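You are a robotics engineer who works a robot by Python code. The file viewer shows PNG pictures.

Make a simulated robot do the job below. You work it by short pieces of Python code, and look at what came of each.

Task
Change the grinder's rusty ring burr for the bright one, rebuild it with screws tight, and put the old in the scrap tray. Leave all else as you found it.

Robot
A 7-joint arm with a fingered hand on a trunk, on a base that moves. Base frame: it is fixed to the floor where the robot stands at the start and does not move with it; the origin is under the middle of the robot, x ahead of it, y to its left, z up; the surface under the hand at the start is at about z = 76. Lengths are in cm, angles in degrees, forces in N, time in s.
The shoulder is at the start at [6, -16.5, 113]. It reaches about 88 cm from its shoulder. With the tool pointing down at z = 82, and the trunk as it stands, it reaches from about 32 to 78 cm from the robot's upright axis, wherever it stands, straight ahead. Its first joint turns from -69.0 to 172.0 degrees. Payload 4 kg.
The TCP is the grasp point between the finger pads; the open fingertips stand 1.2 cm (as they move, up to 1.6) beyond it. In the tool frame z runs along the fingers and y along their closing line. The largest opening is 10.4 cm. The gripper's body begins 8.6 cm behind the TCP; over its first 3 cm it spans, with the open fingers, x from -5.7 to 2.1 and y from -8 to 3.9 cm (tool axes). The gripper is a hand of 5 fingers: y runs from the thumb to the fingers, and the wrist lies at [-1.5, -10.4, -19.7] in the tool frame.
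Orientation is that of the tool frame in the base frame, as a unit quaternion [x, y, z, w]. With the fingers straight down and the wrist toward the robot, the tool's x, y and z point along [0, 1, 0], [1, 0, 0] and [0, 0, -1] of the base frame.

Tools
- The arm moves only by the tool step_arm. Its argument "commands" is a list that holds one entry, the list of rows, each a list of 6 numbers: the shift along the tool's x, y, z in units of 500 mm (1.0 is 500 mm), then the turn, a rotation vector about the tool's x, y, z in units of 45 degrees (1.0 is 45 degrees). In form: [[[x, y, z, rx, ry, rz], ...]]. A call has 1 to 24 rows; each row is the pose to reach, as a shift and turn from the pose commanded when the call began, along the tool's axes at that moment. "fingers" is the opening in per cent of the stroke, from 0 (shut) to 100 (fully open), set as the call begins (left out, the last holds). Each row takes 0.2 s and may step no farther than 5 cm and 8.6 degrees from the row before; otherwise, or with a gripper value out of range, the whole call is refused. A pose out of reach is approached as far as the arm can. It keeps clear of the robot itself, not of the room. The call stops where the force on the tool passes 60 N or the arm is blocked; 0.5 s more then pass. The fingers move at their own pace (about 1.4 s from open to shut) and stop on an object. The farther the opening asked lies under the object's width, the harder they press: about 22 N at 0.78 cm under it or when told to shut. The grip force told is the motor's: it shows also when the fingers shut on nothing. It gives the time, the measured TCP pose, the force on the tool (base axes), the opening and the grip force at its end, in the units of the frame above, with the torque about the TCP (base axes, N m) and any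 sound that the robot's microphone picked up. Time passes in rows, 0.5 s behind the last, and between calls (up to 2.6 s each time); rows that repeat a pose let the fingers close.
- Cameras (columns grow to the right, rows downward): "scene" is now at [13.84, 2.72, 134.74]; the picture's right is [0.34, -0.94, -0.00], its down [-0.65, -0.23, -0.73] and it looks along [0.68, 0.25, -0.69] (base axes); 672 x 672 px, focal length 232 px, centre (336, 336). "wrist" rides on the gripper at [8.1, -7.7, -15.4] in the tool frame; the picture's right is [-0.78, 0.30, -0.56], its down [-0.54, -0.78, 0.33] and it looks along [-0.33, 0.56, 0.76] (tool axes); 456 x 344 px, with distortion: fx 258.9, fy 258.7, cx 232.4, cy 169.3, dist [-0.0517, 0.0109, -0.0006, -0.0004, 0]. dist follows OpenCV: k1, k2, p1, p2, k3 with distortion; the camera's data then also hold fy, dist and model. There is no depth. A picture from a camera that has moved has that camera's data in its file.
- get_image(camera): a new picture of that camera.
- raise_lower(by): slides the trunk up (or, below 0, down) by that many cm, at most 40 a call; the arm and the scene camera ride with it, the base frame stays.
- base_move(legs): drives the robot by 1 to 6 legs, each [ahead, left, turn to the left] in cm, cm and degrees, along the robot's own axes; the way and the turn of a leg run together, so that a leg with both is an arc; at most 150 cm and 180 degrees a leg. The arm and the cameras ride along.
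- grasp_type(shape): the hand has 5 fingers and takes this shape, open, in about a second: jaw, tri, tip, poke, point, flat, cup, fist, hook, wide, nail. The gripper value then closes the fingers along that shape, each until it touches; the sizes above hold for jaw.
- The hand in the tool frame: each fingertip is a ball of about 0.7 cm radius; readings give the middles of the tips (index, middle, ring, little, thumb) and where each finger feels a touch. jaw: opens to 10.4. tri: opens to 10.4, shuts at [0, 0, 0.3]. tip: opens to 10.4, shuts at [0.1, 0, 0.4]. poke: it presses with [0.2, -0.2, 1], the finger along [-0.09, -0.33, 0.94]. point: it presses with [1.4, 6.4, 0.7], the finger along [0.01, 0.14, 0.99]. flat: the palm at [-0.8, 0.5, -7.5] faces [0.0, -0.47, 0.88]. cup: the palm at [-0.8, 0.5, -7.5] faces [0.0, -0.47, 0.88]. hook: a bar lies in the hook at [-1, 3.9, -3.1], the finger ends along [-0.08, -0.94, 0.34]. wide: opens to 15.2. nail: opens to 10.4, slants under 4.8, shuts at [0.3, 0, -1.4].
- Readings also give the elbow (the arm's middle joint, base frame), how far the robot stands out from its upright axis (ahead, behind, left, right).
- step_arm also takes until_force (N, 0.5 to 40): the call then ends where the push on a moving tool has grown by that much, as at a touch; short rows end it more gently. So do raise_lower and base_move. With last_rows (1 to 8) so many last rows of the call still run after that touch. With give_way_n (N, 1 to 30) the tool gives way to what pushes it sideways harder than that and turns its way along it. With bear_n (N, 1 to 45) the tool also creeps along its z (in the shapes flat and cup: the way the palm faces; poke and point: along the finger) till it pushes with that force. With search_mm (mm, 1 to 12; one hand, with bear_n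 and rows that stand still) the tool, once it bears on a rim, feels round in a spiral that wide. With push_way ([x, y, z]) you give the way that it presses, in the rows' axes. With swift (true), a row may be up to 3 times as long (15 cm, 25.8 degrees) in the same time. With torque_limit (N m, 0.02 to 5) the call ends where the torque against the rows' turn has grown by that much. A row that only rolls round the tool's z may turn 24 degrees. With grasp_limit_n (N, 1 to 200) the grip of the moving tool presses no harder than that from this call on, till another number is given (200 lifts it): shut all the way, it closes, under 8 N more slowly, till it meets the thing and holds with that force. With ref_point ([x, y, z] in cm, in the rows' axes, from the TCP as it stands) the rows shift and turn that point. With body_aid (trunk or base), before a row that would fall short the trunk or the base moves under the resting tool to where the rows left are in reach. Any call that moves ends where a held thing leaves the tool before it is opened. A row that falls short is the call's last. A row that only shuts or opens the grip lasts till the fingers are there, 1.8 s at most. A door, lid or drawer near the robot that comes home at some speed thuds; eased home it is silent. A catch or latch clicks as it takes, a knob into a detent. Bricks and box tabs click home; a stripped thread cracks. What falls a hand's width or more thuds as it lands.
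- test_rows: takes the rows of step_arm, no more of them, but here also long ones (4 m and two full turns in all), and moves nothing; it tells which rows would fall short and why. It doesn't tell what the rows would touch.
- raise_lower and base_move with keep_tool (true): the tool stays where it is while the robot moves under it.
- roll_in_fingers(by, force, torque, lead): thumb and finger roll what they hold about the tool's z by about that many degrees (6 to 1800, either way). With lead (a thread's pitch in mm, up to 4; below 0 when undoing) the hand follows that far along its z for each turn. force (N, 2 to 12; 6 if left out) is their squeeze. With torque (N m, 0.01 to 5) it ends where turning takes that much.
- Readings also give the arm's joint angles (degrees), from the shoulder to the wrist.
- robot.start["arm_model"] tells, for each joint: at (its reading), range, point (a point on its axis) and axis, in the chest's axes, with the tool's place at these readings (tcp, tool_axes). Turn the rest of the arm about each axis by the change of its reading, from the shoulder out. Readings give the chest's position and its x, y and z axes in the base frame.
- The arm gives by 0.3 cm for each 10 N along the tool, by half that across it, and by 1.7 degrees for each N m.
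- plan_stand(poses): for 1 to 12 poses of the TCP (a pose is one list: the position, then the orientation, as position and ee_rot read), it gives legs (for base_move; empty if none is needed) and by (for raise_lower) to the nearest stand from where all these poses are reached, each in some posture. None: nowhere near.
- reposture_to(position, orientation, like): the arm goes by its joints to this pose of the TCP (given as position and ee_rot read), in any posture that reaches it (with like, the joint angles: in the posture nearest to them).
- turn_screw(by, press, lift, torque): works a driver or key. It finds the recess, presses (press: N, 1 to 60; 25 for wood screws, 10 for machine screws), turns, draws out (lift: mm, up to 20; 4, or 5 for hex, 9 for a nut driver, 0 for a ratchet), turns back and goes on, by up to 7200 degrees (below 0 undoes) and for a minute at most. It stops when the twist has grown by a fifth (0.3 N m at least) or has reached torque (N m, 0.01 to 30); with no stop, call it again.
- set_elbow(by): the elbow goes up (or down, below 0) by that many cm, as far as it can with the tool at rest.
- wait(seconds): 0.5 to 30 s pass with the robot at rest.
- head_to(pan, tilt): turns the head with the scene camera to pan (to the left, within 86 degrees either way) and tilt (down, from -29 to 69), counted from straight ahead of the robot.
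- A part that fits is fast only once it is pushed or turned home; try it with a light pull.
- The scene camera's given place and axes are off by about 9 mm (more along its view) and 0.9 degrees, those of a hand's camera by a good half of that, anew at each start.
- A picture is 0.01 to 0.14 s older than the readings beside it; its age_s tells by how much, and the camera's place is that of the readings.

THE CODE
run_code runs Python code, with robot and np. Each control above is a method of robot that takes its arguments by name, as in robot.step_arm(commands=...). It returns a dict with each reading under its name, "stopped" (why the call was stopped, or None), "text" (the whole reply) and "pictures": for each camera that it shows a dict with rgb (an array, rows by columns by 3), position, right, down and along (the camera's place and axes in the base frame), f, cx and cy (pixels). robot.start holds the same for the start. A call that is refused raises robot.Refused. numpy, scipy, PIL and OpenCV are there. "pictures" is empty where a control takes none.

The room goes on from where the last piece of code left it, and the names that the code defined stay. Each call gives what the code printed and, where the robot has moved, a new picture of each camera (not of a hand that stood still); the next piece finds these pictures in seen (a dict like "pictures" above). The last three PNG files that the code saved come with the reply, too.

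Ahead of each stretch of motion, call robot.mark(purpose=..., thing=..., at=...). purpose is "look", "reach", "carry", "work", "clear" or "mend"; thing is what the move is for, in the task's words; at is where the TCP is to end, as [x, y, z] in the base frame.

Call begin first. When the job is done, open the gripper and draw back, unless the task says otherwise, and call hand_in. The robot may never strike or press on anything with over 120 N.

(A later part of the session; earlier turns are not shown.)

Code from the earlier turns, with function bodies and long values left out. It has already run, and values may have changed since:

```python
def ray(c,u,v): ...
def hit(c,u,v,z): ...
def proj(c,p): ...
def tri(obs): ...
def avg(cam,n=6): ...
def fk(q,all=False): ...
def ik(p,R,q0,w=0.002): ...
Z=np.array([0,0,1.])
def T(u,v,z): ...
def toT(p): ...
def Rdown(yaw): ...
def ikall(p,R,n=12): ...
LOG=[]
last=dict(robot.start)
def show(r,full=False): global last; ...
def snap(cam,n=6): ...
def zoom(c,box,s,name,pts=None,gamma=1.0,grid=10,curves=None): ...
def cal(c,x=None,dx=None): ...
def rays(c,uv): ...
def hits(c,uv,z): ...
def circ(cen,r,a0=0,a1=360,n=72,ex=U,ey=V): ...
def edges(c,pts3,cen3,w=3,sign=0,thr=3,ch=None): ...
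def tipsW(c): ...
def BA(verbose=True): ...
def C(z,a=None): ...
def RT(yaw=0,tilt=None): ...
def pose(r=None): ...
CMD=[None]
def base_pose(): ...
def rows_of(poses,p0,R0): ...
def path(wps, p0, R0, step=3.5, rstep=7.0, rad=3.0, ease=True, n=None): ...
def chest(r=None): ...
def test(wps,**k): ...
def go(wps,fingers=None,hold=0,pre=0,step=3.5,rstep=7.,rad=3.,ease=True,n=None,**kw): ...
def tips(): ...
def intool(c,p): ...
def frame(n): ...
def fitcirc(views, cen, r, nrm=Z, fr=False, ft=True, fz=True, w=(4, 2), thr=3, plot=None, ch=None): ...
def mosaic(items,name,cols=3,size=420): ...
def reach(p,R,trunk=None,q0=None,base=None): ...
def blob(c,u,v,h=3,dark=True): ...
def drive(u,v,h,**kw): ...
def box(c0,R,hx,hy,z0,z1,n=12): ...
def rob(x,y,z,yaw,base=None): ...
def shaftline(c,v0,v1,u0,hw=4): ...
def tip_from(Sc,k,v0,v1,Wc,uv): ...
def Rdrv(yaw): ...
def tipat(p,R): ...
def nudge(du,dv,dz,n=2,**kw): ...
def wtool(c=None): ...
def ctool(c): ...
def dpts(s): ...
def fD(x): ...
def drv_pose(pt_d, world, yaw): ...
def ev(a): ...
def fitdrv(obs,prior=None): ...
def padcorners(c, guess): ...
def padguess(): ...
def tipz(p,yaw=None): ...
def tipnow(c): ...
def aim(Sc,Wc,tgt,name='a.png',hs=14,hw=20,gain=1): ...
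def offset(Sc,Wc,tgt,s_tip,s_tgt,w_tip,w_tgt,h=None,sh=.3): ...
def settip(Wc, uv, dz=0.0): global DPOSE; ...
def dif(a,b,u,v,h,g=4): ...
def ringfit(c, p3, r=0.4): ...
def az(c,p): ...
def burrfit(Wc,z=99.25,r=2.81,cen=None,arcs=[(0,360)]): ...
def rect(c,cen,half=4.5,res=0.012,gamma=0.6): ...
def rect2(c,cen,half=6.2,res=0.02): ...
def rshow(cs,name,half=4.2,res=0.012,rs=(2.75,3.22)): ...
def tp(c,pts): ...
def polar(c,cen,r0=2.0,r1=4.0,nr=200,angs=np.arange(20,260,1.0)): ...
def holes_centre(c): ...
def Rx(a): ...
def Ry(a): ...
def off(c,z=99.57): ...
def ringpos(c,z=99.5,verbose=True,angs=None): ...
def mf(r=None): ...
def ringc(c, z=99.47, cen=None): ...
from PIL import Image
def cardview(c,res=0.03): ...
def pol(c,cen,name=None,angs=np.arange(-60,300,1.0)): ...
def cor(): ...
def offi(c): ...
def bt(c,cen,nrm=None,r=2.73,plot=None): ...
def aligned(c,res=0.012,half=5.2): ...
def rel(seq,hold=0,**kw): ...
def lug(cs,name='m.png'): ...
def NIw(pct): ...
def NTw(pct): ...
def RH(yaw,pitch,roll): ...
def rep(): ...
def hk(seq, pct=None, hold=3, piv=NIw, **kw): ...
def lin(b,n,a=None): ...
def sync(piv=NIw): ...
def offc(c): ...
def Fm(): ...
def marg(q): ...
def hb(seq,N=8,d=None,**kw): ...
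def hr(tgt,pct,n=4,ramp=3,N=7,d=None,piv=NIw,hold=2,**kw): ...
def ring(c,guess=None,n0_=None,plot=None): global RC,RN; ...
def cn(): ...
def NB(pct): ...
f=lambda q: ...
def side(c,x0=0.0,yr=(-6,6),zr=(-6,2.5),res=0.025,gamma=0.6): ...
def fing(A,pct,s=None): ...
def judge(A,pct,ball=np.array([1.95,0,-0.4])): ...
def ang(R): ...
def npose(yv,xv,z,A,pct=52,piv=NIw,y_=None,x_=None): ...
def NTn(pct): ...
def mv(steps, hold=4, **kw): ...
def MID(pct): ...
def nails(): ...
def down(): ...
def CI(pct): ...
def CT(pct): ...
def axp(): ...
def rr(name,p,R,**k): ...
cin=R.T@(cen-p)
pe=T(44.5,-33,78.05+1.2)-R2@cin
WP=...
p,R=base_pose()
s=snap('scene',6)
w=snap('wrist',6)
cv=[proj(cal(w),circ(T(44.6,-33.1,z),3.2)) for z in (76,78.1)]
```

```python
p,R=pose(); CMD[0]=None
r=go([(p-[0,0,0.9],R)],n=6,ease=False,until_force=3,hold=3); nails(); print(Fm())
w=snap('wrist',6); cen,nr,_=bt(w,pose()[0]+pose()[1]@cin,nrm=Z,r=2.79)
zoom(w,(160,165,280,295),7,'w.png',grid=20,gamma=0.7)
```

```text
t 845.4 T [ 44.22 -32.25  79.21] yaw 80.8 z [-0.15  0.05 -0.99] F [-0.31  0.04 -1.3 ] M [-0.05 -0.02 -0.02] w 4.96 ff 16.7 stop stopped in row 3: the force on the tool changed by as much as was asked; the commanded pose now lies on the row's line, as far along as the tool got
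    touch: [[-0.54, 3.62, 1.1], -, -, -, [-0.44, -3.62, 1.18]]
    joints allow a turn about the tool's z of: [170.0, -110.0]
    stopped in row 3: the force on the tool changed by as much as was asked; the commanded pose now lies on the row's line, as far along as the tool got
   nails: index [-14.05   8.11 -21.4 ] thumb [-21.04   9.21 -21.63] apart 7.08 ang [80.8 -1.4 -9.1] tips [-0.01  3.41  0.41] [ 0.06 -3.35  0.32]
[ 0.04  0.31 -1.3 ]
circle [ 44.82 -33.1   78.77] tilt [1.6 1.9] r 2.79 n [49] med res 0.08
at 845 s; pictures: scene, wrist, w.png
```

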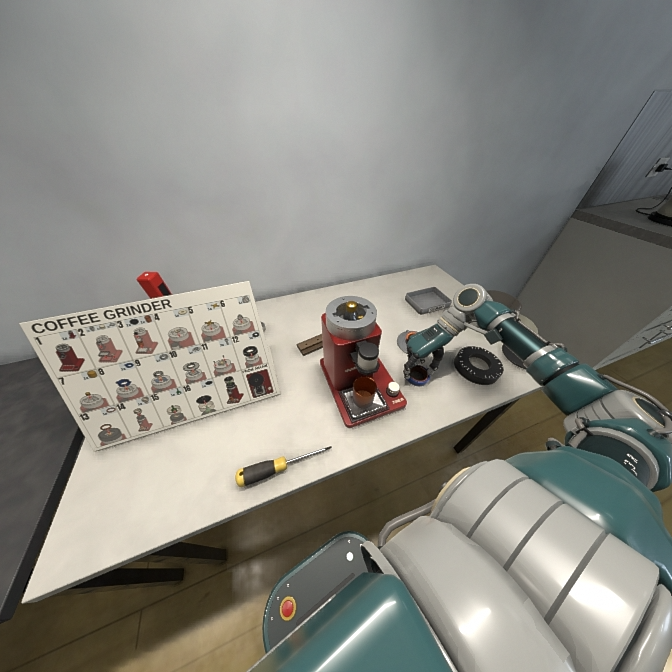

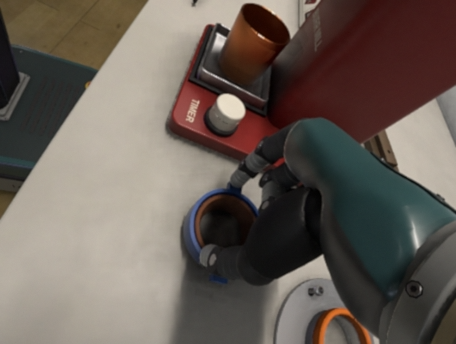

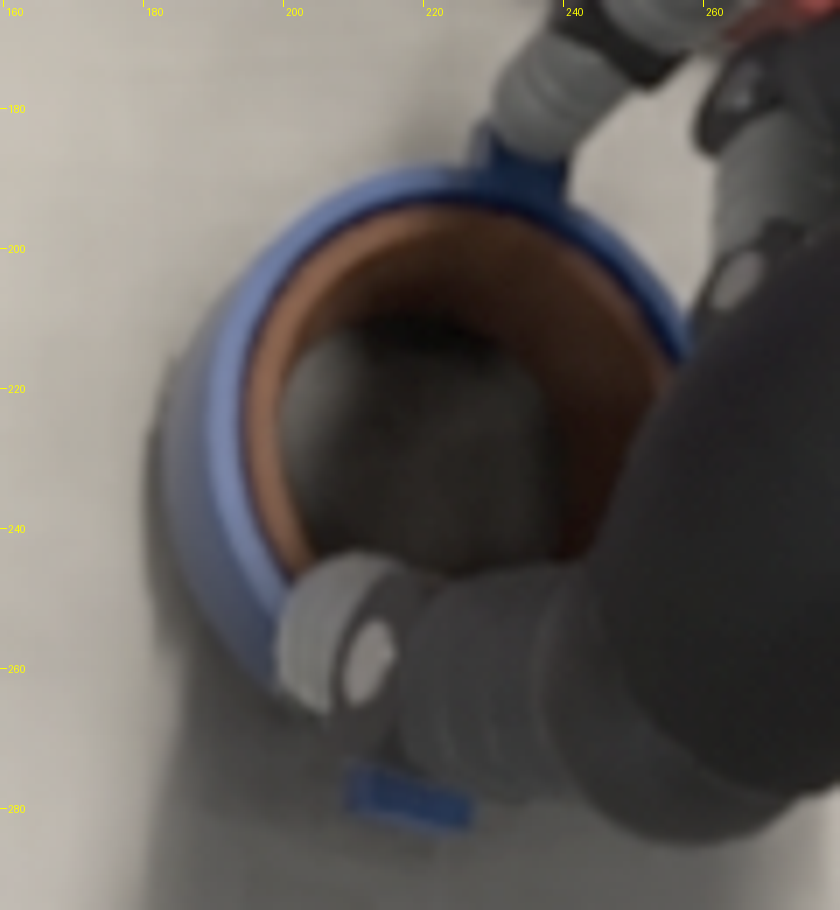

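```python
for i,c in enumerate(LOG):
    if c['cam']=='wrist' and c['rd'].get('shape')=='tri': print(i,c['rd']['gripper_width'],c['rd']['finger_force'],np.round(c['tips'],2).tolist())
p,R=pose(); CMD[0]=None
q=T(44.7,-33.3,84.5)
robot.mark(purpose='clear',thing='carrier with the rusty ring burr',at=[float(x) for x in q])
ps=[(p-[0,0,0.12],R)]*3+path([(p+[0,0,3.2],R),(q,RH(35,0,-25))],p-[0,0,0.12],R,step=1.5,rstep=6.5,rad=1.2)
print(len(ps))
r=show(robot.step_arm(commands=[rows_of(ps,p,R)],fingers=72.)); CMD[0]=None if r['stopped'] else ps[-1]
w=snap('wrist',6); s=snap('scene',6)
zoom(w,(120,120,340,330),4,'w.png',grid=20,gamma=0.8); zoom(s,(380,330,460,410),10,'s.png',grid=10,gamma=0.8)
```

```text
5 4.95 1.0 [[0.95, 2.97, 0.44], [-0.86, 3.13, 0.4], [-2.51, -0.73, -5.46], [-3.72, -0.81, -6.07], [-0.01, -3.24, 0.31]]
7 1.11 18.5 [[0.96, 0.93, 0.37], [-0.86, 1.19, 0.39], [-2.42, -0.56, -6.5], [-3.65, -0.58, -7.01], [-0.06, -1.81, 0.3]]
92 7.9 0.2 [[0.9, 4.6, 0.4], [-0.88, 4.6, 0.44], [-2.57, -0.73, -5.53], [-3.56, -0.8, -6.2], [0.01, -4.67, 0.27]]
93 4.76 21.7 [[0.9, 3.08, 0.41], [-0.81, 3.02, 0.31], [-2.38, -0.68, -5.95], [-3.56, -0.79, -6.65], [-0.06, -3.51, 0.35]]
95 3.97 21.9 [[0.89, 2.85, 0.46], [-0.96, 2.64, 0.44], [-2.52, -0.52, -6.53], [-3.62, -0.43, -6.95], [-0.12, -3.12, 0.35]]
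97 3.97 22.1 [[0.89, 2.85, 0.46], [-0.96, 2.64, 0.44], [-2.51, -0.38, -6.52], [-3.62, -0.43, -6.95], [-0.12, -3.12, 0.35]]
99 4.02 21.8 [[0.89, 2.85, 0.46], [-0.88, 2.78, 0.29], [-2.51, -0.38, -6.52], [-3.62, -0.43, -6.95], [-0.04, -3.16, 0.23]]
101 6.53 0.1 [[0.91, 4.05, 0.46], [-0.85, 4.04, 0.31], [-2.51, -0.62, -5.56], [-3.56, -0.74, -6.17], [-0.02, -4.22, 0.26]]
102 6.53 0.0 [[0.91, 4.05, 0.46], [-0.85, 4.04, 0.31], [-2.51, -0.62, -5.56], [-3.56, -0.74, -6.17], [-0.02, -4.22, 0.26]]
15
t 848.8 T [ 44.69 -33.28  84.53] yaw 35.1 z [-0.24  0.35 -0.91] F [-0.98  0.02  0.1 ] M [0.   0.03 0.01] w 7.6 ff 0.0 stop None
    joints allow a turn about the tool's z of: [230.0, -70.0]
at 849 s; pictures: scene, wrist, w.png, s.png
```

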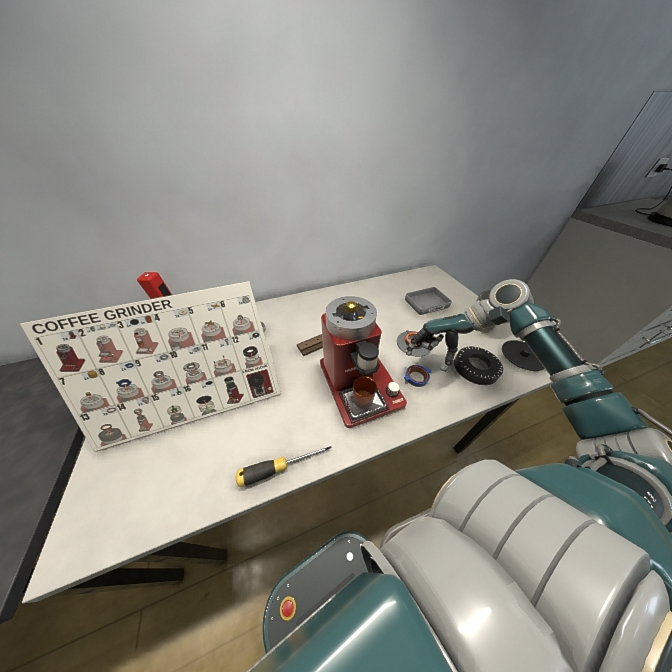

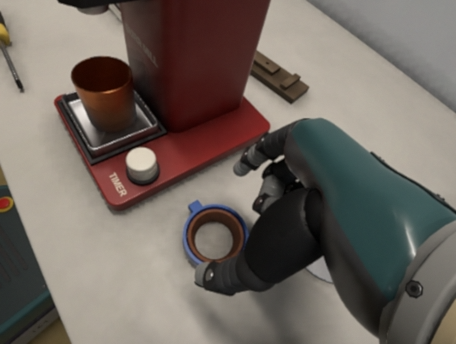

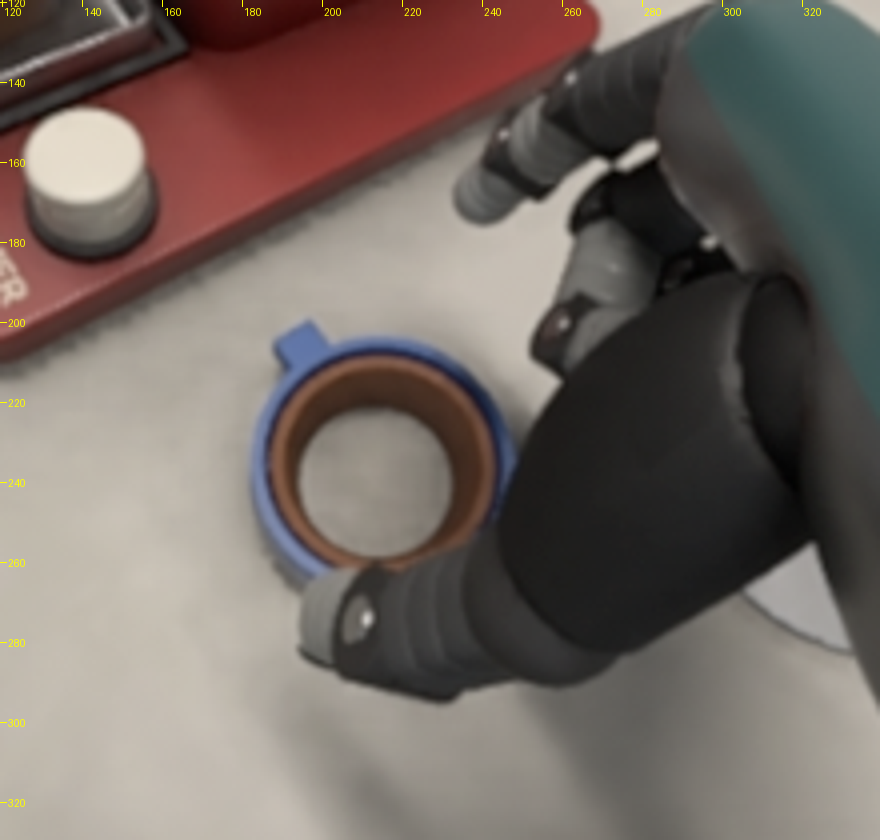

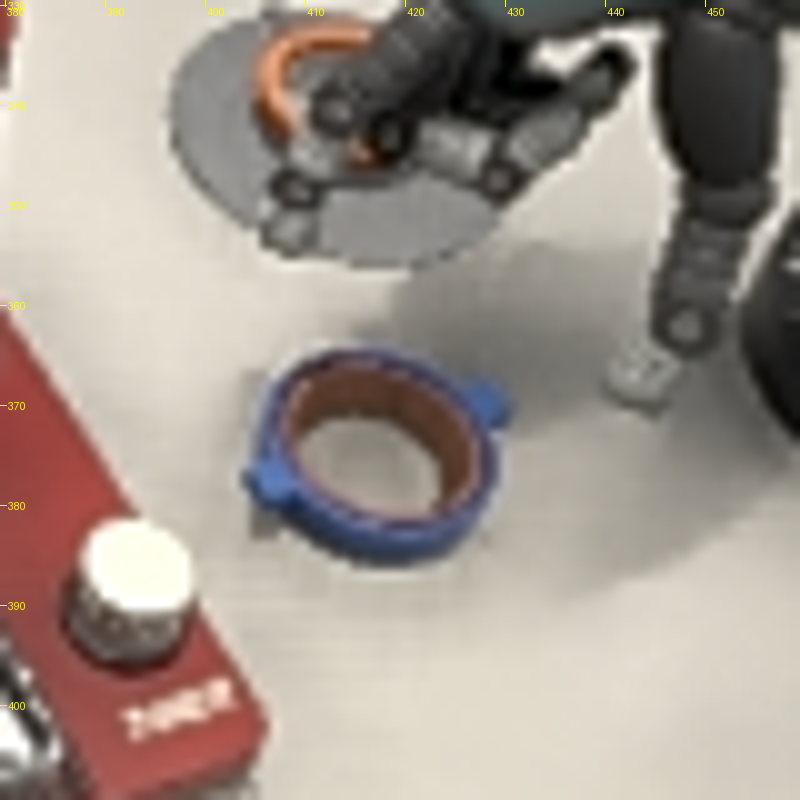

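```python
wa=[c for c in LOG if c['cam']=='wrist'][-2]; wb=w; sb=s
cen,nr,r_=fitcirc([(wa,[(0,360)],-1),(wb,[(0,360)],-1)],T(44.8,-33.1,78.3),2.79,fr=True,ft=False,ch=[1,0,-1],w=(4,2,1.5),plot='m.png')
cen2,_,r2=fitcirc([(wb,[(0,360)],-1)],T(44.8,-33.1,78.3),2.79,fr=False,ft=False,ch=[1,0,-1],w=(4,2,1.5))
cen2,_,r2=fitcirc([(wb,[(0,360)],-1),(sb,[(0,360)],-1)],cen,2.79,fr=True,ft=False,ch=[1,0,-1],w=(2,1.5))
zoom(wb,(170,190,260,280),10,'w.png',grid=10,gamma=0.8,curves=[proj(cal(wb),circ(cen,3.2)),proj(cal(wb),circ(T(*toT(cen)[:2],76),3.2))])
```

```text
circle [ 44.91 -32.75  78.12] tilt [-0. -0.] r 2.74 n [50, 83] med res 0.27
circle [ 44.98 -32.69  77.78] tilt [0. 0.] r 2.79 n [79] med res 0.10
circle [ 44.99 -32.68  77.7 ] tilt [-0.  0.] r 2.80 n [78, 79] med res 0.14
at 849 s; pictures: m.png, w.png
```

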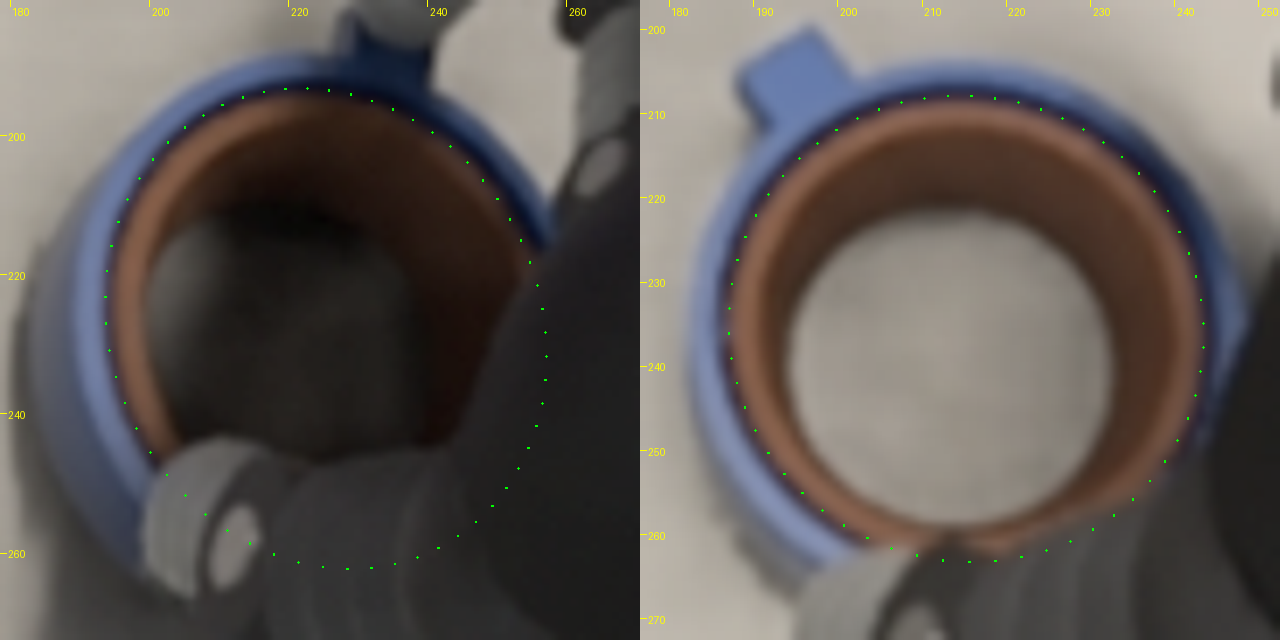

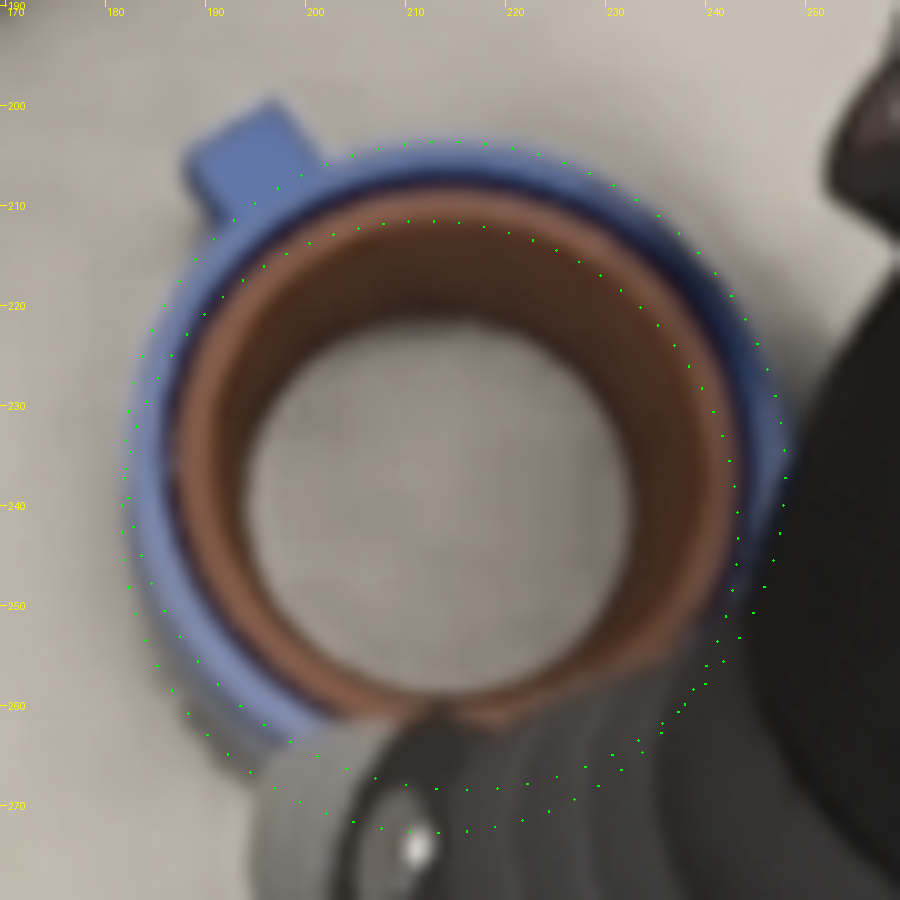

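```python
p,R=pose()
tl=lambda q:(R.T@(q-p)).round(2)
print(last['fingertips'])
print('tips in scene',proj(cal(sb),p+np.array(last['fingertips'])@R.T).round(1).tolist())
print('tips in wrist',proj(cal(wb),p+np.array(last['fingertips'])@R.T).round(1).tolist())
for nm,a,b in [('DIP mid',(259.5,200),(429.5,347)),('PIP mid',(268,172),(417.5,343.5)),('index DIP',(245,153),(409,348)),('index PIP',(262.5,139),(412.5,340))]:
    o1=cal(wb)['position'];d1=ray(cal(wb),*a);o2=cal(sb)['position'];d2=ray(cal(sb),*b)
    t=np.linalg.lstsq(np.c_[d1,-d2],o2-o1,rcond=None)[0]; print(nm,tl(o1+d1*t[0]),tl(o2+d2*t[1]))
for z in (77.8,78.1):
    a=toT(hit(cal(wb),192.3,202.3,z)); c_=toT(hit(cal(wb),215.2,235.5,z)); print(z,a,c_,np.degrees(np.arctan2(*(a-c_)[1::-1])),np.linalg.norm(a-c_))
Image.fromarray(rect(wb,T(44.93,-32.75,78.05))).save('m.png')
```

```text
[[0.11, 4.43, 0.35], [-0.77, -0.3, -4.79], [-2.53, -0.75, -5.62], [-3.74, -0.8, -6.15], [-0.03, -4.56, 0.37]]
tips in scene [[409.2, 351.8], [435.1, 341.3], [439.2, 337.4], [440.8, 334.6], [443.1, 366.7]]
tips in wrist [[241.2, 169.2], [280.3, 209.9], [309.1, 227.3], [329.1, 235.5], [205.5, 275.7]]
DIP mid [-0.18  0.52 -3.19] [-0.13  0.31 -3.03]
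PIP mid [-0.67  3.48 -2.54] [-0.64  3.39 -2.45]
index DIP [ 0.99  4.89 -1.1 ] [ 1.02  4.75 -0.96]
index PIP [ 1.25  4.8  -3.61] [ 1.29  4.68 -3.47]
77.8 [ 44.94 -28.61  77.8 ] [ 44.87 -32.77  77.8 ] 89.04472057577456 4.159766603894091
78.1 [ 44.85 -28.72  78.1 ] [ 44.78 -32.83  78.1 ] 89.04472057577443 4.109082814519916
at 849 s; pictures: m.png
```

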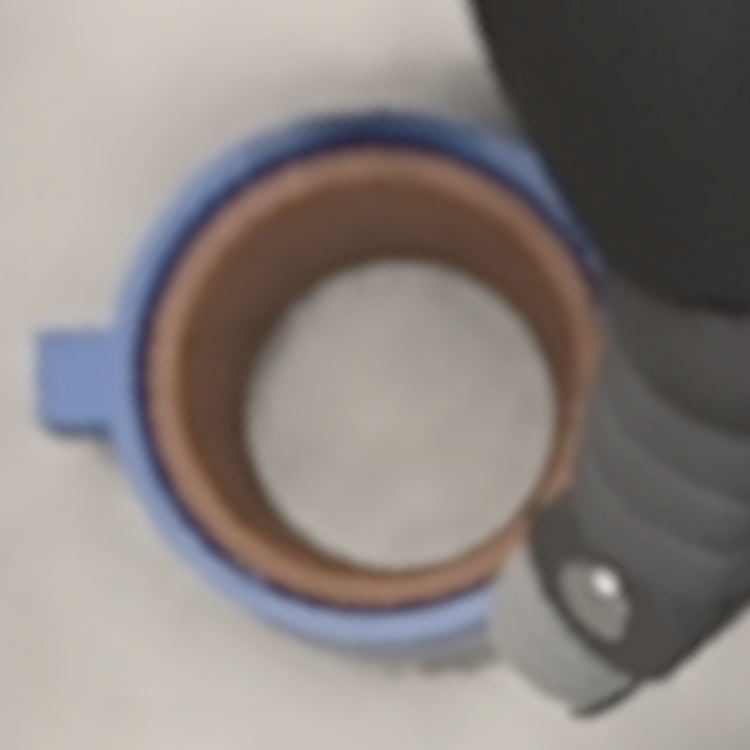

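```python
MIDT=np.array([0.04,0.0,0.36]); Rg=RH(0,0,-45)
CC=T(44.75,-32.78,77.35); pg=CC-Rg@MIDT
robot.mark(purpose='reach',thing='carrier with the rusty ring burr',at=[float(x) for x in pg])
r=go([(pg+[0,0,2.0],Rg)],fingers=78,hold=1)
w=snap('wrist',6); s=snap('scene',6)
cen,_,_=fitcirc([(w,[(0,360)],-1)],T(44.9,-32.75,78.0),2.79,fr=False,ft=False,ch=[1,0,-1],w=(4,2,1.5))
cen,_,_=fitcirc([(w,[(0,360)],-1),(wb,[(0,360)],-1)],T(44.9,-32.75,78.0),2.79,fr=True,ft=False,ch=[1,0,-1],w=(4,2,1.5))
p,R=pose(); print(toT(p+R@np.array(last['fingertips'][0])),toT(p+R@np.array(last['fingertips'][4])))
zoom(w,(150,130,310,300),5.5,'w.png',grid=20,gamma=0.8); zoom(s,(390,335,470,415),10,'s.png',grid=10,gamma=0.8)
```

```text
t 850.8 T [ 44.73 -33.07  79.5 ] yaw 0.1 z [-0.    0.71 -0.7 ] F [ 0.1  -0.27 -0.3 ] M [-0.02 -0.   -0.02] w 8.24 ff 0.0 stop None
    joints allow a turn about the tool's z of: [180.0, -90.0]
circle [ 44.99 -32.89  77.85] tilt [-0.  0.] r 2.79 n [65] med res 0.09
circle [ 45.04 -32.65  77.57] tilt [-0.  0.] r 2.81 n [41, 80] med res 0.14
[ 49.45 -32.8   79.24] [ 39.83 -32.81  79.26]
at 851 s; pictures: scene, wrist, w.png, s.png
```

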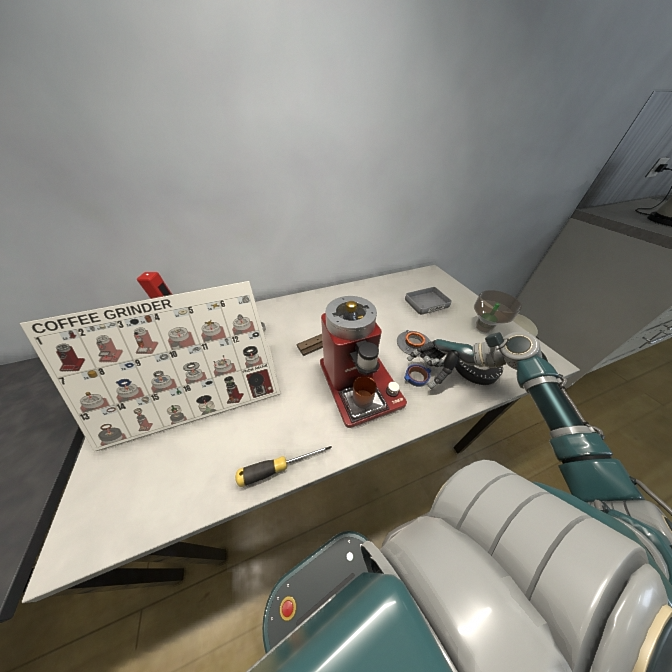

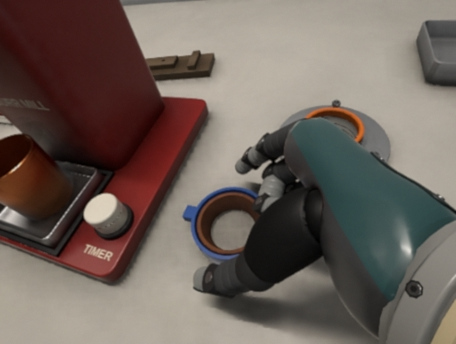

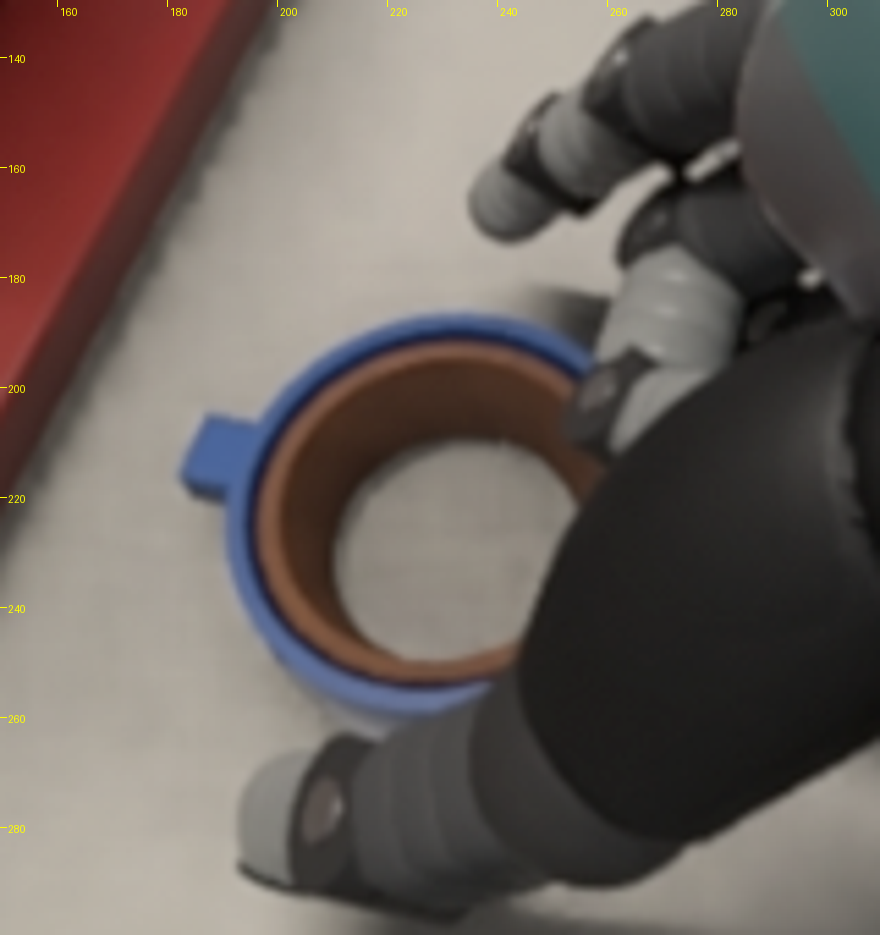

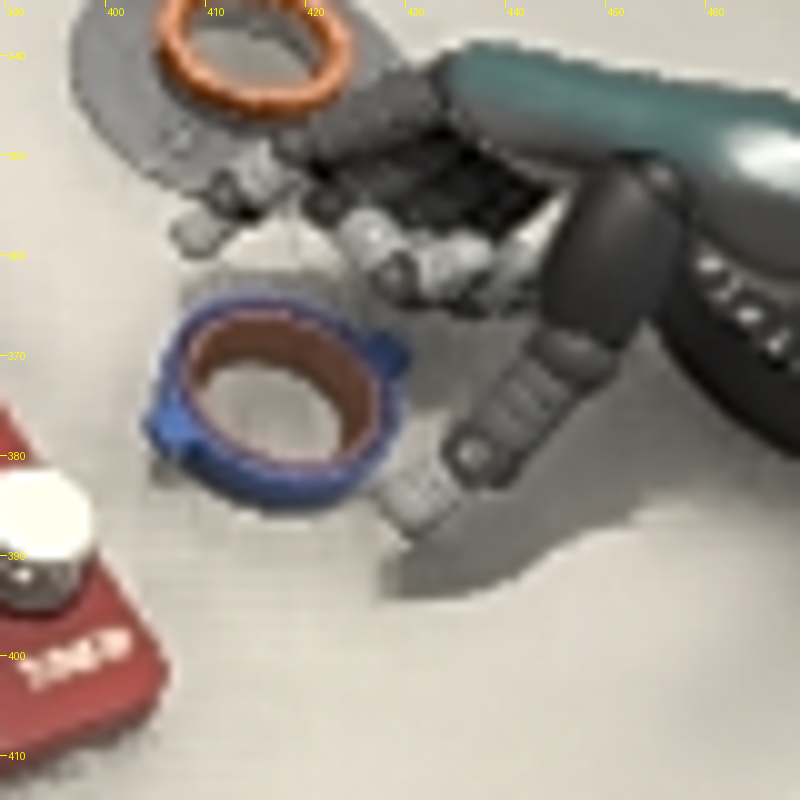

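```python
ws=[c for c in LOG if c['cam']=='wrist']; ss_=[c for c in LOG if c['cam']=='scene']
for c in LOG[-12:]: print(c['cam'],c['rd']['clock'],c['rd']['finger_force'],np.round(c['tips'][1],2))
wh=[c for c in ws if abs(c['rd']['clock']-837.1)<0.2][-1]; sh=[c for c in ss_ if abs(c['rd']['clock']-837.1)<0.2][-1]
zoom(wh,(215,130,315,230),9,'w.png',grid=10,gamma=0.55); zoom(sh,(315,240,385,310),13,'s.png',grid=10,gamma=0.55,pts=proj(cal(sh),sh['tcp']+np.array(sh['tips'])@sh['R'].T))
zoom(wa,(215,130,315,230),9,'m.png',grid=10,gamma=0.5)
```

```text
wrist 837.1 16.6 [-0.8  -0.19 -5.87]
scene 837.1 16.6 [-0.8  -0.19 -5.87]
wrist 842.3 15.9 [-0.8  -0.19 -5.87]
scene 842.3 15.9 [-0.8  -0.19 -5.87]
wrist 843.7 16.1 [-0.8  -0.19 -5.87]
scene 844.3 16.2 [-0.8  -0.19 -5.87]
wrist 844.3 16.2 [-0.8  -0.19 -5.87]
wrist 845.4 16.7 [-0.8  -0.19 -5.87]
wrist 848.8 0.0 [-0.77 -0.3  -4.79]
scene 848.8 0.0 [-0.77 -0.3  -4.79]
wrist 850.8 0.0 [-0.77 -0.3  -4.79]
scene 850.8 0.0 [-0.77 -0.3  -4.79]
at 851 s; pictures: w.png, s.png, m.png
```

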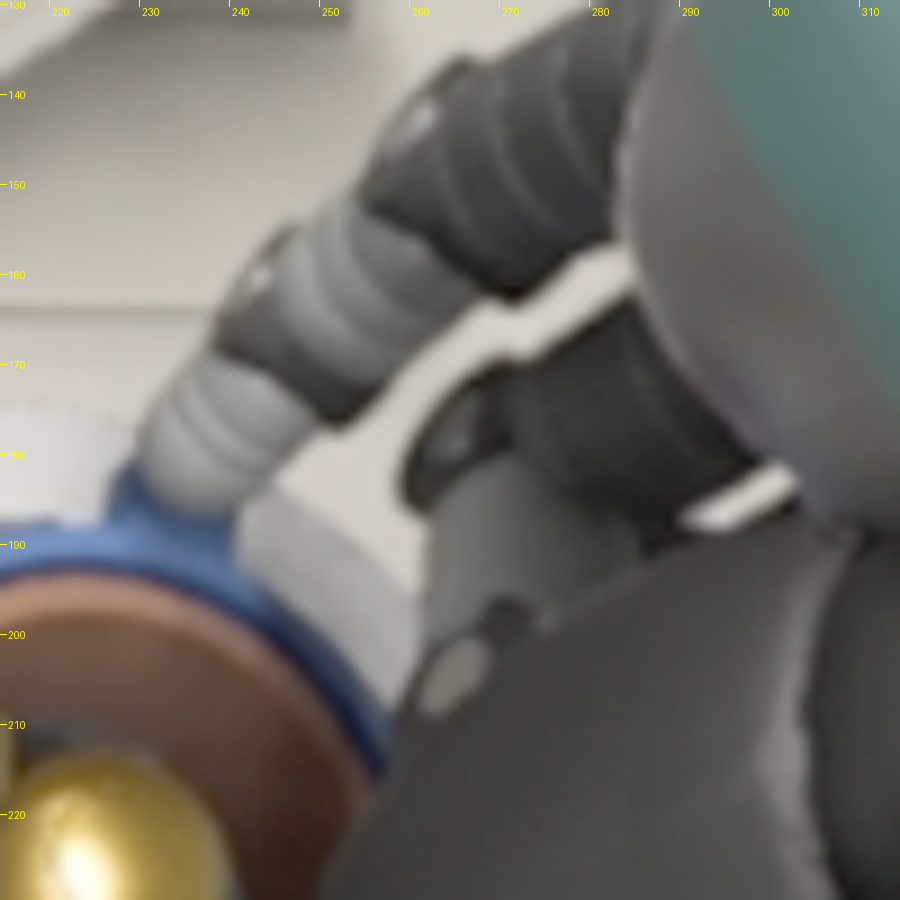

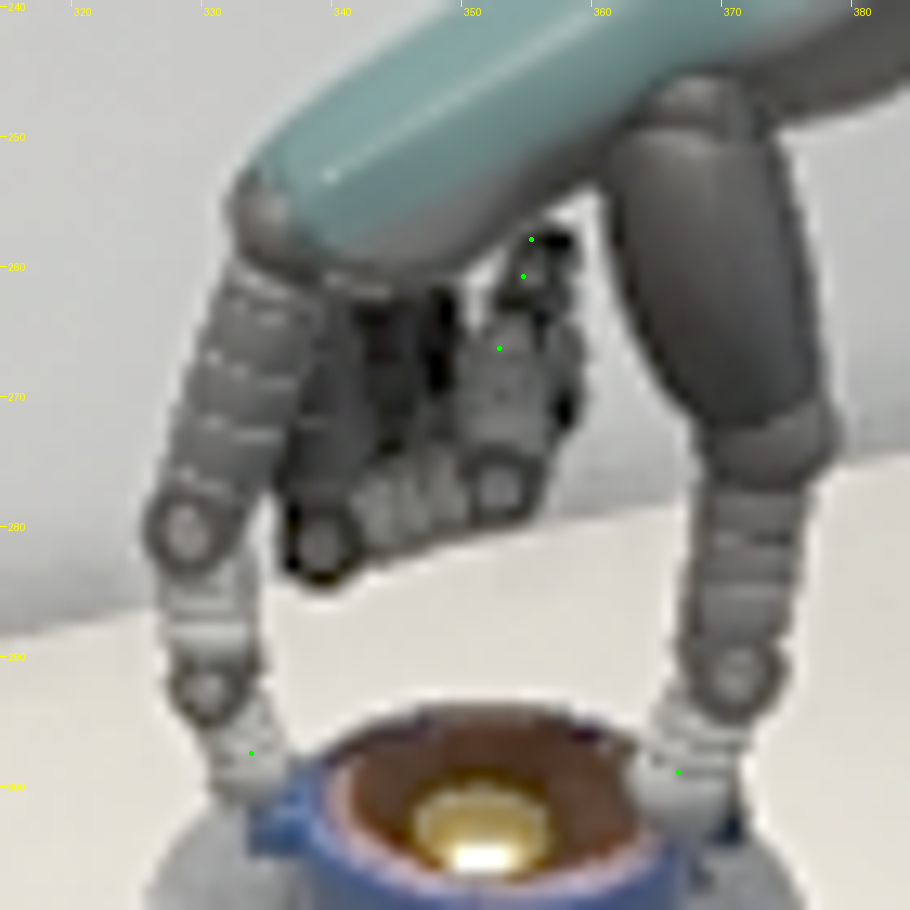

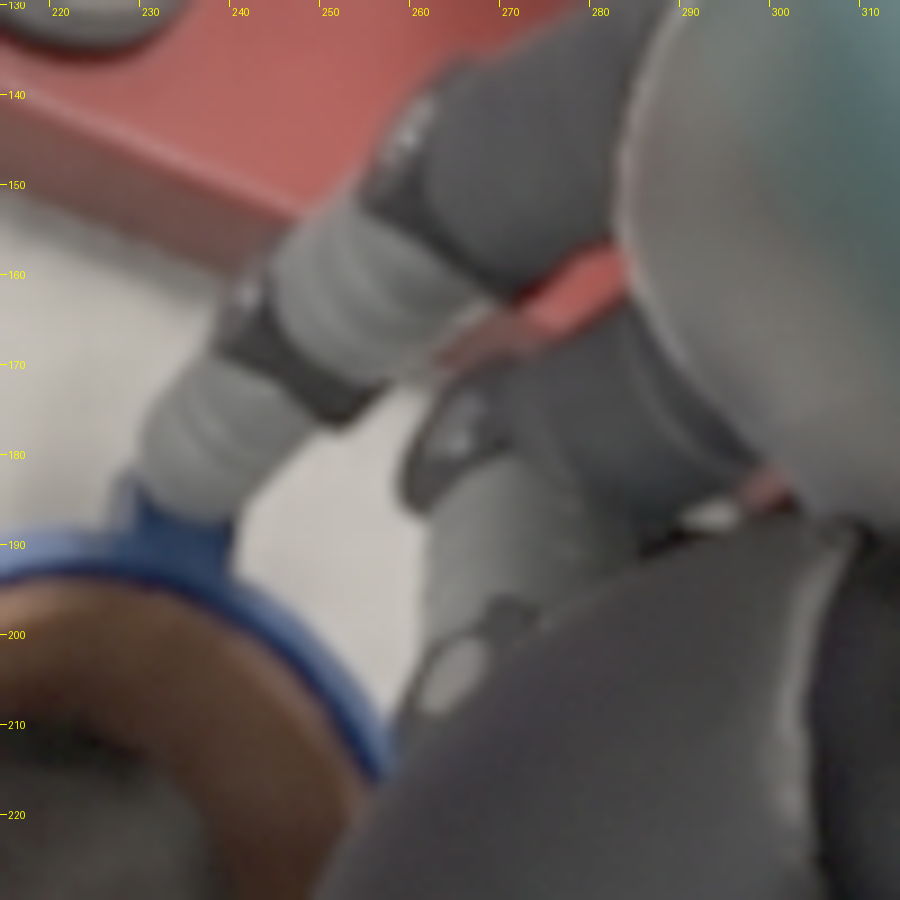

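```python
Pp={}
for nm,a,b in [('DIP',(264.8,204.7),(352.6,277)),('PIP',(265.5,177.5),(339.3,281.5)),('iDIP',(243,161.5),(330.3,292.5)),('iPIP',(260.5,143),(328.7,280.3))]:
    o1=cal(wh)['position'];d1=ray(cal(wh),*a);o2=cal(sh)['position'];d2=ray(cal(sh),*b)
    t=np.linalg.lstsq(np.c_[d1,-d2],o2-o1,rcond=None)[0]; Pp[nm]=wh['R'].T@(o1+d1*t[0]-wh['tcp']); print(nm,Pp[nm].round(2),(wh['R'].T@(o2+d2*t[1]-wh['tcp'])).round(2))
PIP=Pp['PIP']-[0.85,0,0]; DIP=Pp['DIP']-[0.75,0,0]; TP=np.array([-0.8,-0.19,-5.87])
for roll in (-35,-40,-45,-50):
    R_=RH(0,0,roll); out=[]
    for f in np.linspace(0,1,5):
        q=toT(R_@(PIP+(DIP-PIP)*f-MIDT)); out.append((round(np.hypot(q[0],q[1])-0.75,2),round(q[2]-0.65,2)))
    print(roll,'(radius of inner surface, centre height over top)',[tuple(map(float,o)) for o in out])
```

```text
DIP [-0.21 -0.29 -3.9 ] [-0.22 -0.26 -3.92]
PIP [-0.42  2.38 -2.85] [-0.42  2.39 -2.86]
iDIP [ 0.69  4.04 -0.81] [ 0.69  4.05 -0.82]
iPIP [ 1.12  4.3  -3.38] [ 1.12  4.31 -3.39]
-35 (radius of inner surface, centre height over top) [(3.01, 1.23), (2.7, 1.49), (2.51, 1.75), (2.45, 2.0), (2.53, 2.26)]
-40 (radius of inner surface, centre height over top) [(3.13, 0.97), (2.86, 1.22), (2.7, 1.47), (2.67, 1.72), (2.77, 1.97)]
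-45 (radius of inner surface, centre height over top) [(3.23, 0.7), (2.99, 0.93), (2.86, 1.17), (2.86, 1.41), (2.98, 1.65)]
-50 (radius of inner surface, centre height over top) [(3.32, 0.41), (3.1, 0.64), (3.0, 0.86), (3.02, 1.09), (3.17, 1.32)]
at 851 s; pictures: none, as the robot has not moved
```

```python
CC=T(44.8,-32.82,77.42); pg=CC-Rg@MIDT
r=go([(pg,Rg)],n=5,fingers=70,hold=2); print(Fm()); print(last['touch'] if 'touch' in last else None)
p,R=pose(); print(toT(p+R@np.array(last['fingertips'][0])),toT(p+R@np.array(last['fingertips'][4])))
if abs(Fm()[2])<3:
    r=go([],hold=6,fingers=45,grasp_limit_n=14); print(Fm(),last['fingertips'])
    p,R=pose(); print(toT(p+R@np.array(last['fingertips'][0])),toT(p+R@np.array(last['fingertips'][4])))
w=snap('wrist',6); s=snap('scene',6)
cen,nr,_=bt(w,T(44.9,-32.85,78.0),r=2.79)
zoom(w,(150,130,310,300),5.5,'w.png',grid=20,gamma=0.8); zoom(s,(390,335,470,415),10,'s.png',grid=10,gamma=0.8)
```

```text
t 852.2 T [ 44.76 -33.04  77.72] yaw 0.3 z [-0.    0.71 -0.7 ] F [ 0.28 -0.35 -0.4 ] M [-0.05  0.03  0.01] w 7.43 ff 0.0 stop None
    mean force: [-0.23, -0.08, 0.12]
    joints allow a turn about the tool's z of: [170.0, -90.0]
[0.03 0.24 0.12]
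None
[ 49.09 -32.74  77.52] [ 40.36 -32.9   77.51]
t 854.4 T [ 44.76 -33.04  77.72] yaw 0.3 z [-0.    0.71 -0.7 ] F [-0.77  0.48 -1.2 ] M [-0.03 -0.02  0.02] w 5.89 ff 13.8 stop None
    mean force: [-0.06, -0.12, -0.17]
    touch: [[-0.09, 3.42, 0.41], -, -, -, [0.09, -3.1, 0.42]]
    joints allow a turn about the tool's z of: [170.0, -90.0]
[-0.08  0.11 -0.17] [[-0.04, 3.75, 0.39], [-0.86, -0.22, -5.9], [-2.55, -0.42, -6.51], [-3.74, -0.61, -6.97], [0.01, -3.57, 0.3]]
[ 48.5  -32.77  77.42] [ 41.18 -32.83  77.51]
circle [ 44.99 -32.76  77.75] tilt [-1.4  0.7] r 2.79 n [78] med res 0.09
at 854 s; pictures: scene, wrist, w.png, s.png
```

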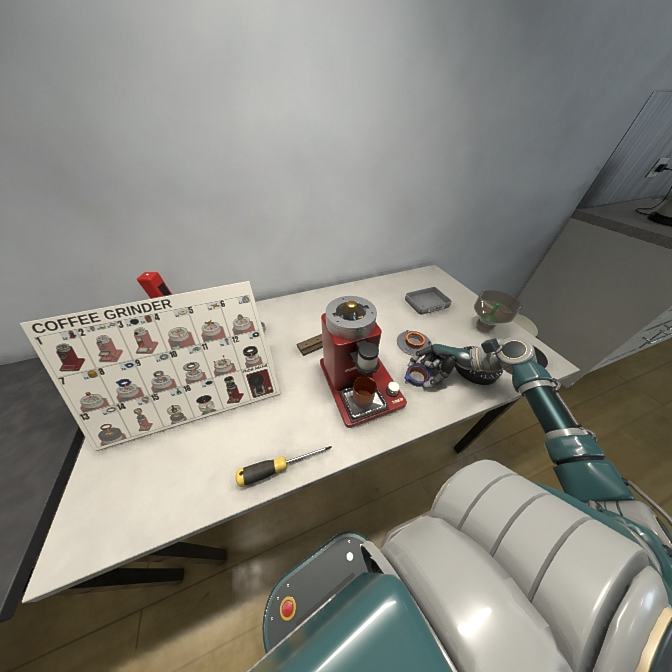

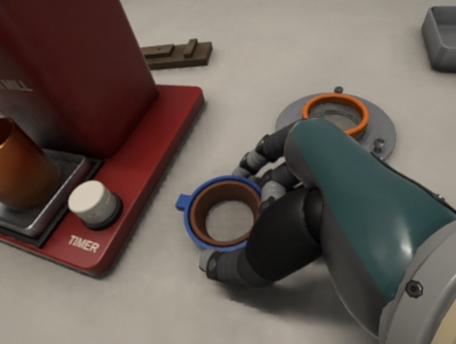

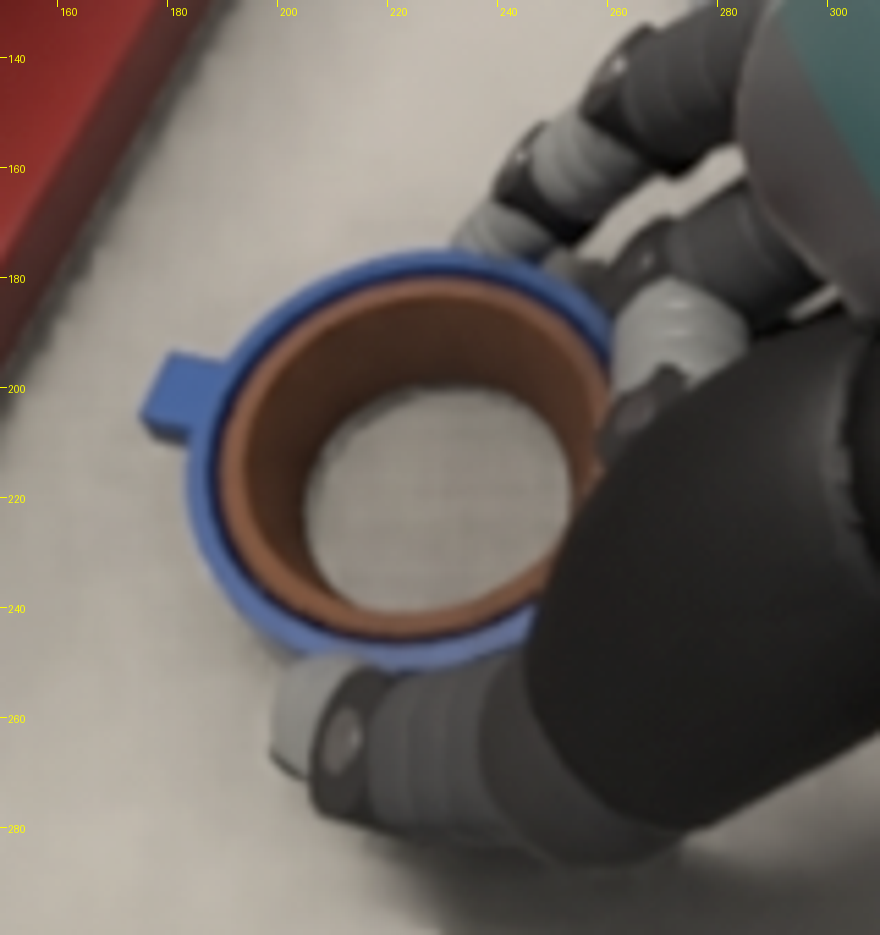

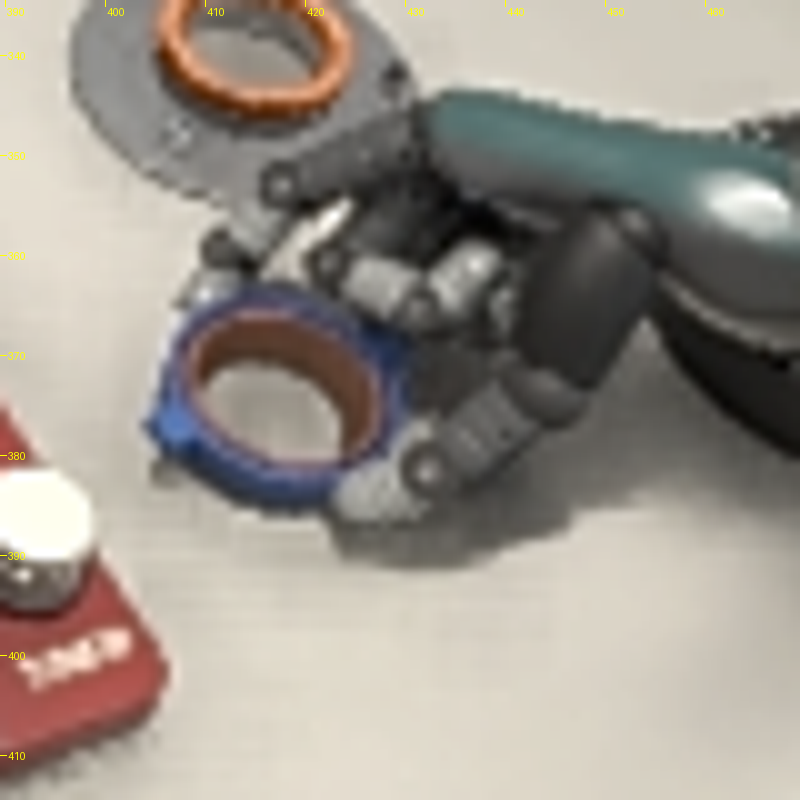

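```python
p,R=pose(); PM=np.array([0,0.16,0.41]); NT_=R.T@Z; print('n in tool',NT_.round(3)); GP=(p,R); WG=w
# tray corners from the scene picture
zoom(s,(395,278,465,328),13,'s.png',grid=10,gamma=0.9)
CAMP=np.array([8.1,-7.7,-15.4]); cr,cd,ca=np.array([-0.78,0.30,-0.56]),np.array([-0.54,-0.78,0.33]),np.array([-0.33,0.56,0.76])
CAMB=np.array([CAMP+a*cr+b*cd+c*ca for a in(-2,2) for b in(-2,2) for c in(0.5,-3.3)])
zoom(sh,(380,150,460,230),10,'m.png',grid=10,gamma=0.9,pts=proj(cal(sh),sh['tcp']+CAMB@sh['R'].T))
for yaw in (10,30,50):
  for pitch,roll in ((0,75),(20,80),(30,85),(35,92)):
    R2=RH(yaw,pitch,roll); n=R2@NT_; h=n.copy();h[2]=0;h/=np.linalg.norm(h)
    p2=T(72.8,-56.5,82.6)-2*h-R2@PM
    cb=np.array([toT(p2+R2@q) for q in CAMB]); lo=cb[cb[:,2].argmin()]
    e,q,el,wr=reach(p2,R2)
    print(yaw,pitch,roll,'tilt %.0f'%np.degrees(np.arccos(n[2])),'cam low',lo.round(1),'err',np.round(e,2),'q',np.round(q),'el',el.round(0),'wr',wr.round(0))
print([j['range'] for j in robot.start['arm_model']['joints']] if 'joints' in robot.start['arm_model'] else robot.start['arm_model'])
```

```text
n in tool [ 0.71  0.   -0.7 ]
10 0 75 tilt 120 cam low [ 61.  -40.   75.8] err 0.0 q [ 28.  43.   8.  54. -23. -28. -25.] el [ 29. -30.  89.] wr [ 59. -42.  89.]
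10 20 80 tilt 123 cam low [ 62.  -43.6  77.5] err 0.0 q [ 36.  48.  -9.  50. -12. -38. -39.] el [ 31. -31.  92.] wr [ 62. -40.  91.]
10 30 85 tilt 124 cam low [ 60.9 -44.4  77.9] err 0.0 q [ 38.  48. -14.  47. -12. -40. -48.] el [ 32. -31.  93.] wr [ 63. -40.  91.]
10 35 92 tilt 127 cam low [ 60.  -45.7  77.3] err 0.0 q [ 37.  48. -15.  48. -15. -38. -51.] el [ 32. -31.  92.] wr [ 63. -40.  89.]
30 0 75 tilt 120 cam low [ 56.1 -45.   75.8] err 0.0 q [ 20.  52.   5.  54.  38. -12. -74.] el [ 26. -34.  91.] wr [ 55. -47.  89.]
30 20 80 tilt 123 cam low [ 58.2 -48.   77.5] err 0.0 q [ 25.  53.  -1.  55.  23. -23. -75.] el [ 27. -34.  92.] wr [ 57. -45.  91.]
30 30 85 tilt 124 cam low [ 57.5 -49.2  77.9] err 0.0 q [ 26.  53.  -5.  55.  18. -25. -79.] el [ 27. -34.  92.] wr [ 58. -44.  91.]
30 35 92 tilt 127 cam low [ 57.1 -50.7  77.3] err 0.0 q [ 24.  53.  -5.  55.  15. -21. -83.] el [ 27. -34.  92.] wr [ 57. -44.  89.]
50 0 75 tilt 120 cam low [ 53.1 -51.4  75.8] err 0.01 q [  29.   47.   28.   40.   90.  -40. -155.] el [ 29. -32.  91.] wr [ 53. -54.  89.]
50 20 80 tilt 123 cam low [ 56.2 -53.5  77.5] err 0.01 q [  25.   51.   15.   47.   81.  -32. -151.] el [ 27. -34.  91.] wr [ 54. -51.  91.]
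50 30 85 tilt 124 cam low [ 55.9 -54.8  77.9] err 0.01 q [  23.   52.   10.   49.   78.  -29. -153.] el [ 27. -34.  91.] wr [ 55. -50.  91.]
50 35 92 tilt 127 cam low [ 56.  -56.4  77.3] err 0.01 q [  22.   50.   15.   49.   81.  -29. -170.] el [ 27. -33.  90.] wr [ 54. -50.  89.]
{'at': [-9.87, 132.0, 34.47, 112.42, 109.98, -62.35, 45.61], 'range': [[-66.0, 170.0], [-23.0, 147.0], [-147.0, 147.0], [2.0, 144.0], [-164.0, 164.0], [-115.0, 115.0], [-172.0, 172.0]], 'point': [[5.83, -9.17, 0.03], [5.83, -16.17, 0.05], [6.99, -23.73, 6.79], [11.46, -40.62, 23.08], [20.27, -35.21, 24.52], [37.1, -21.42, 24.53], [40.42, -21.44, 20.14]], 'axis': [[0.0, -1.0, 0.0029], [-0.9855, 0.0005, 0.1699], [0.1137, -0.7413, 0.6615], [-0.4537, 0.5536, 0.6983], [0.7737, 0.6335, 0.0004], [0.5706, -0.6971, 0.434], [0.6028, -0.0033, -0.7979]], 'slides': [False, False, False, False, False, False, False], 'tcp': [47.57, -20.01, 4.81], 'tool_axes': [[-0.0007, 1.0, -0.0046], [1.0, 0.0007, 0.0013], [0.0013, -0.0046, -1.0]]}
at 854 s; pictures: s.png, m.png
```

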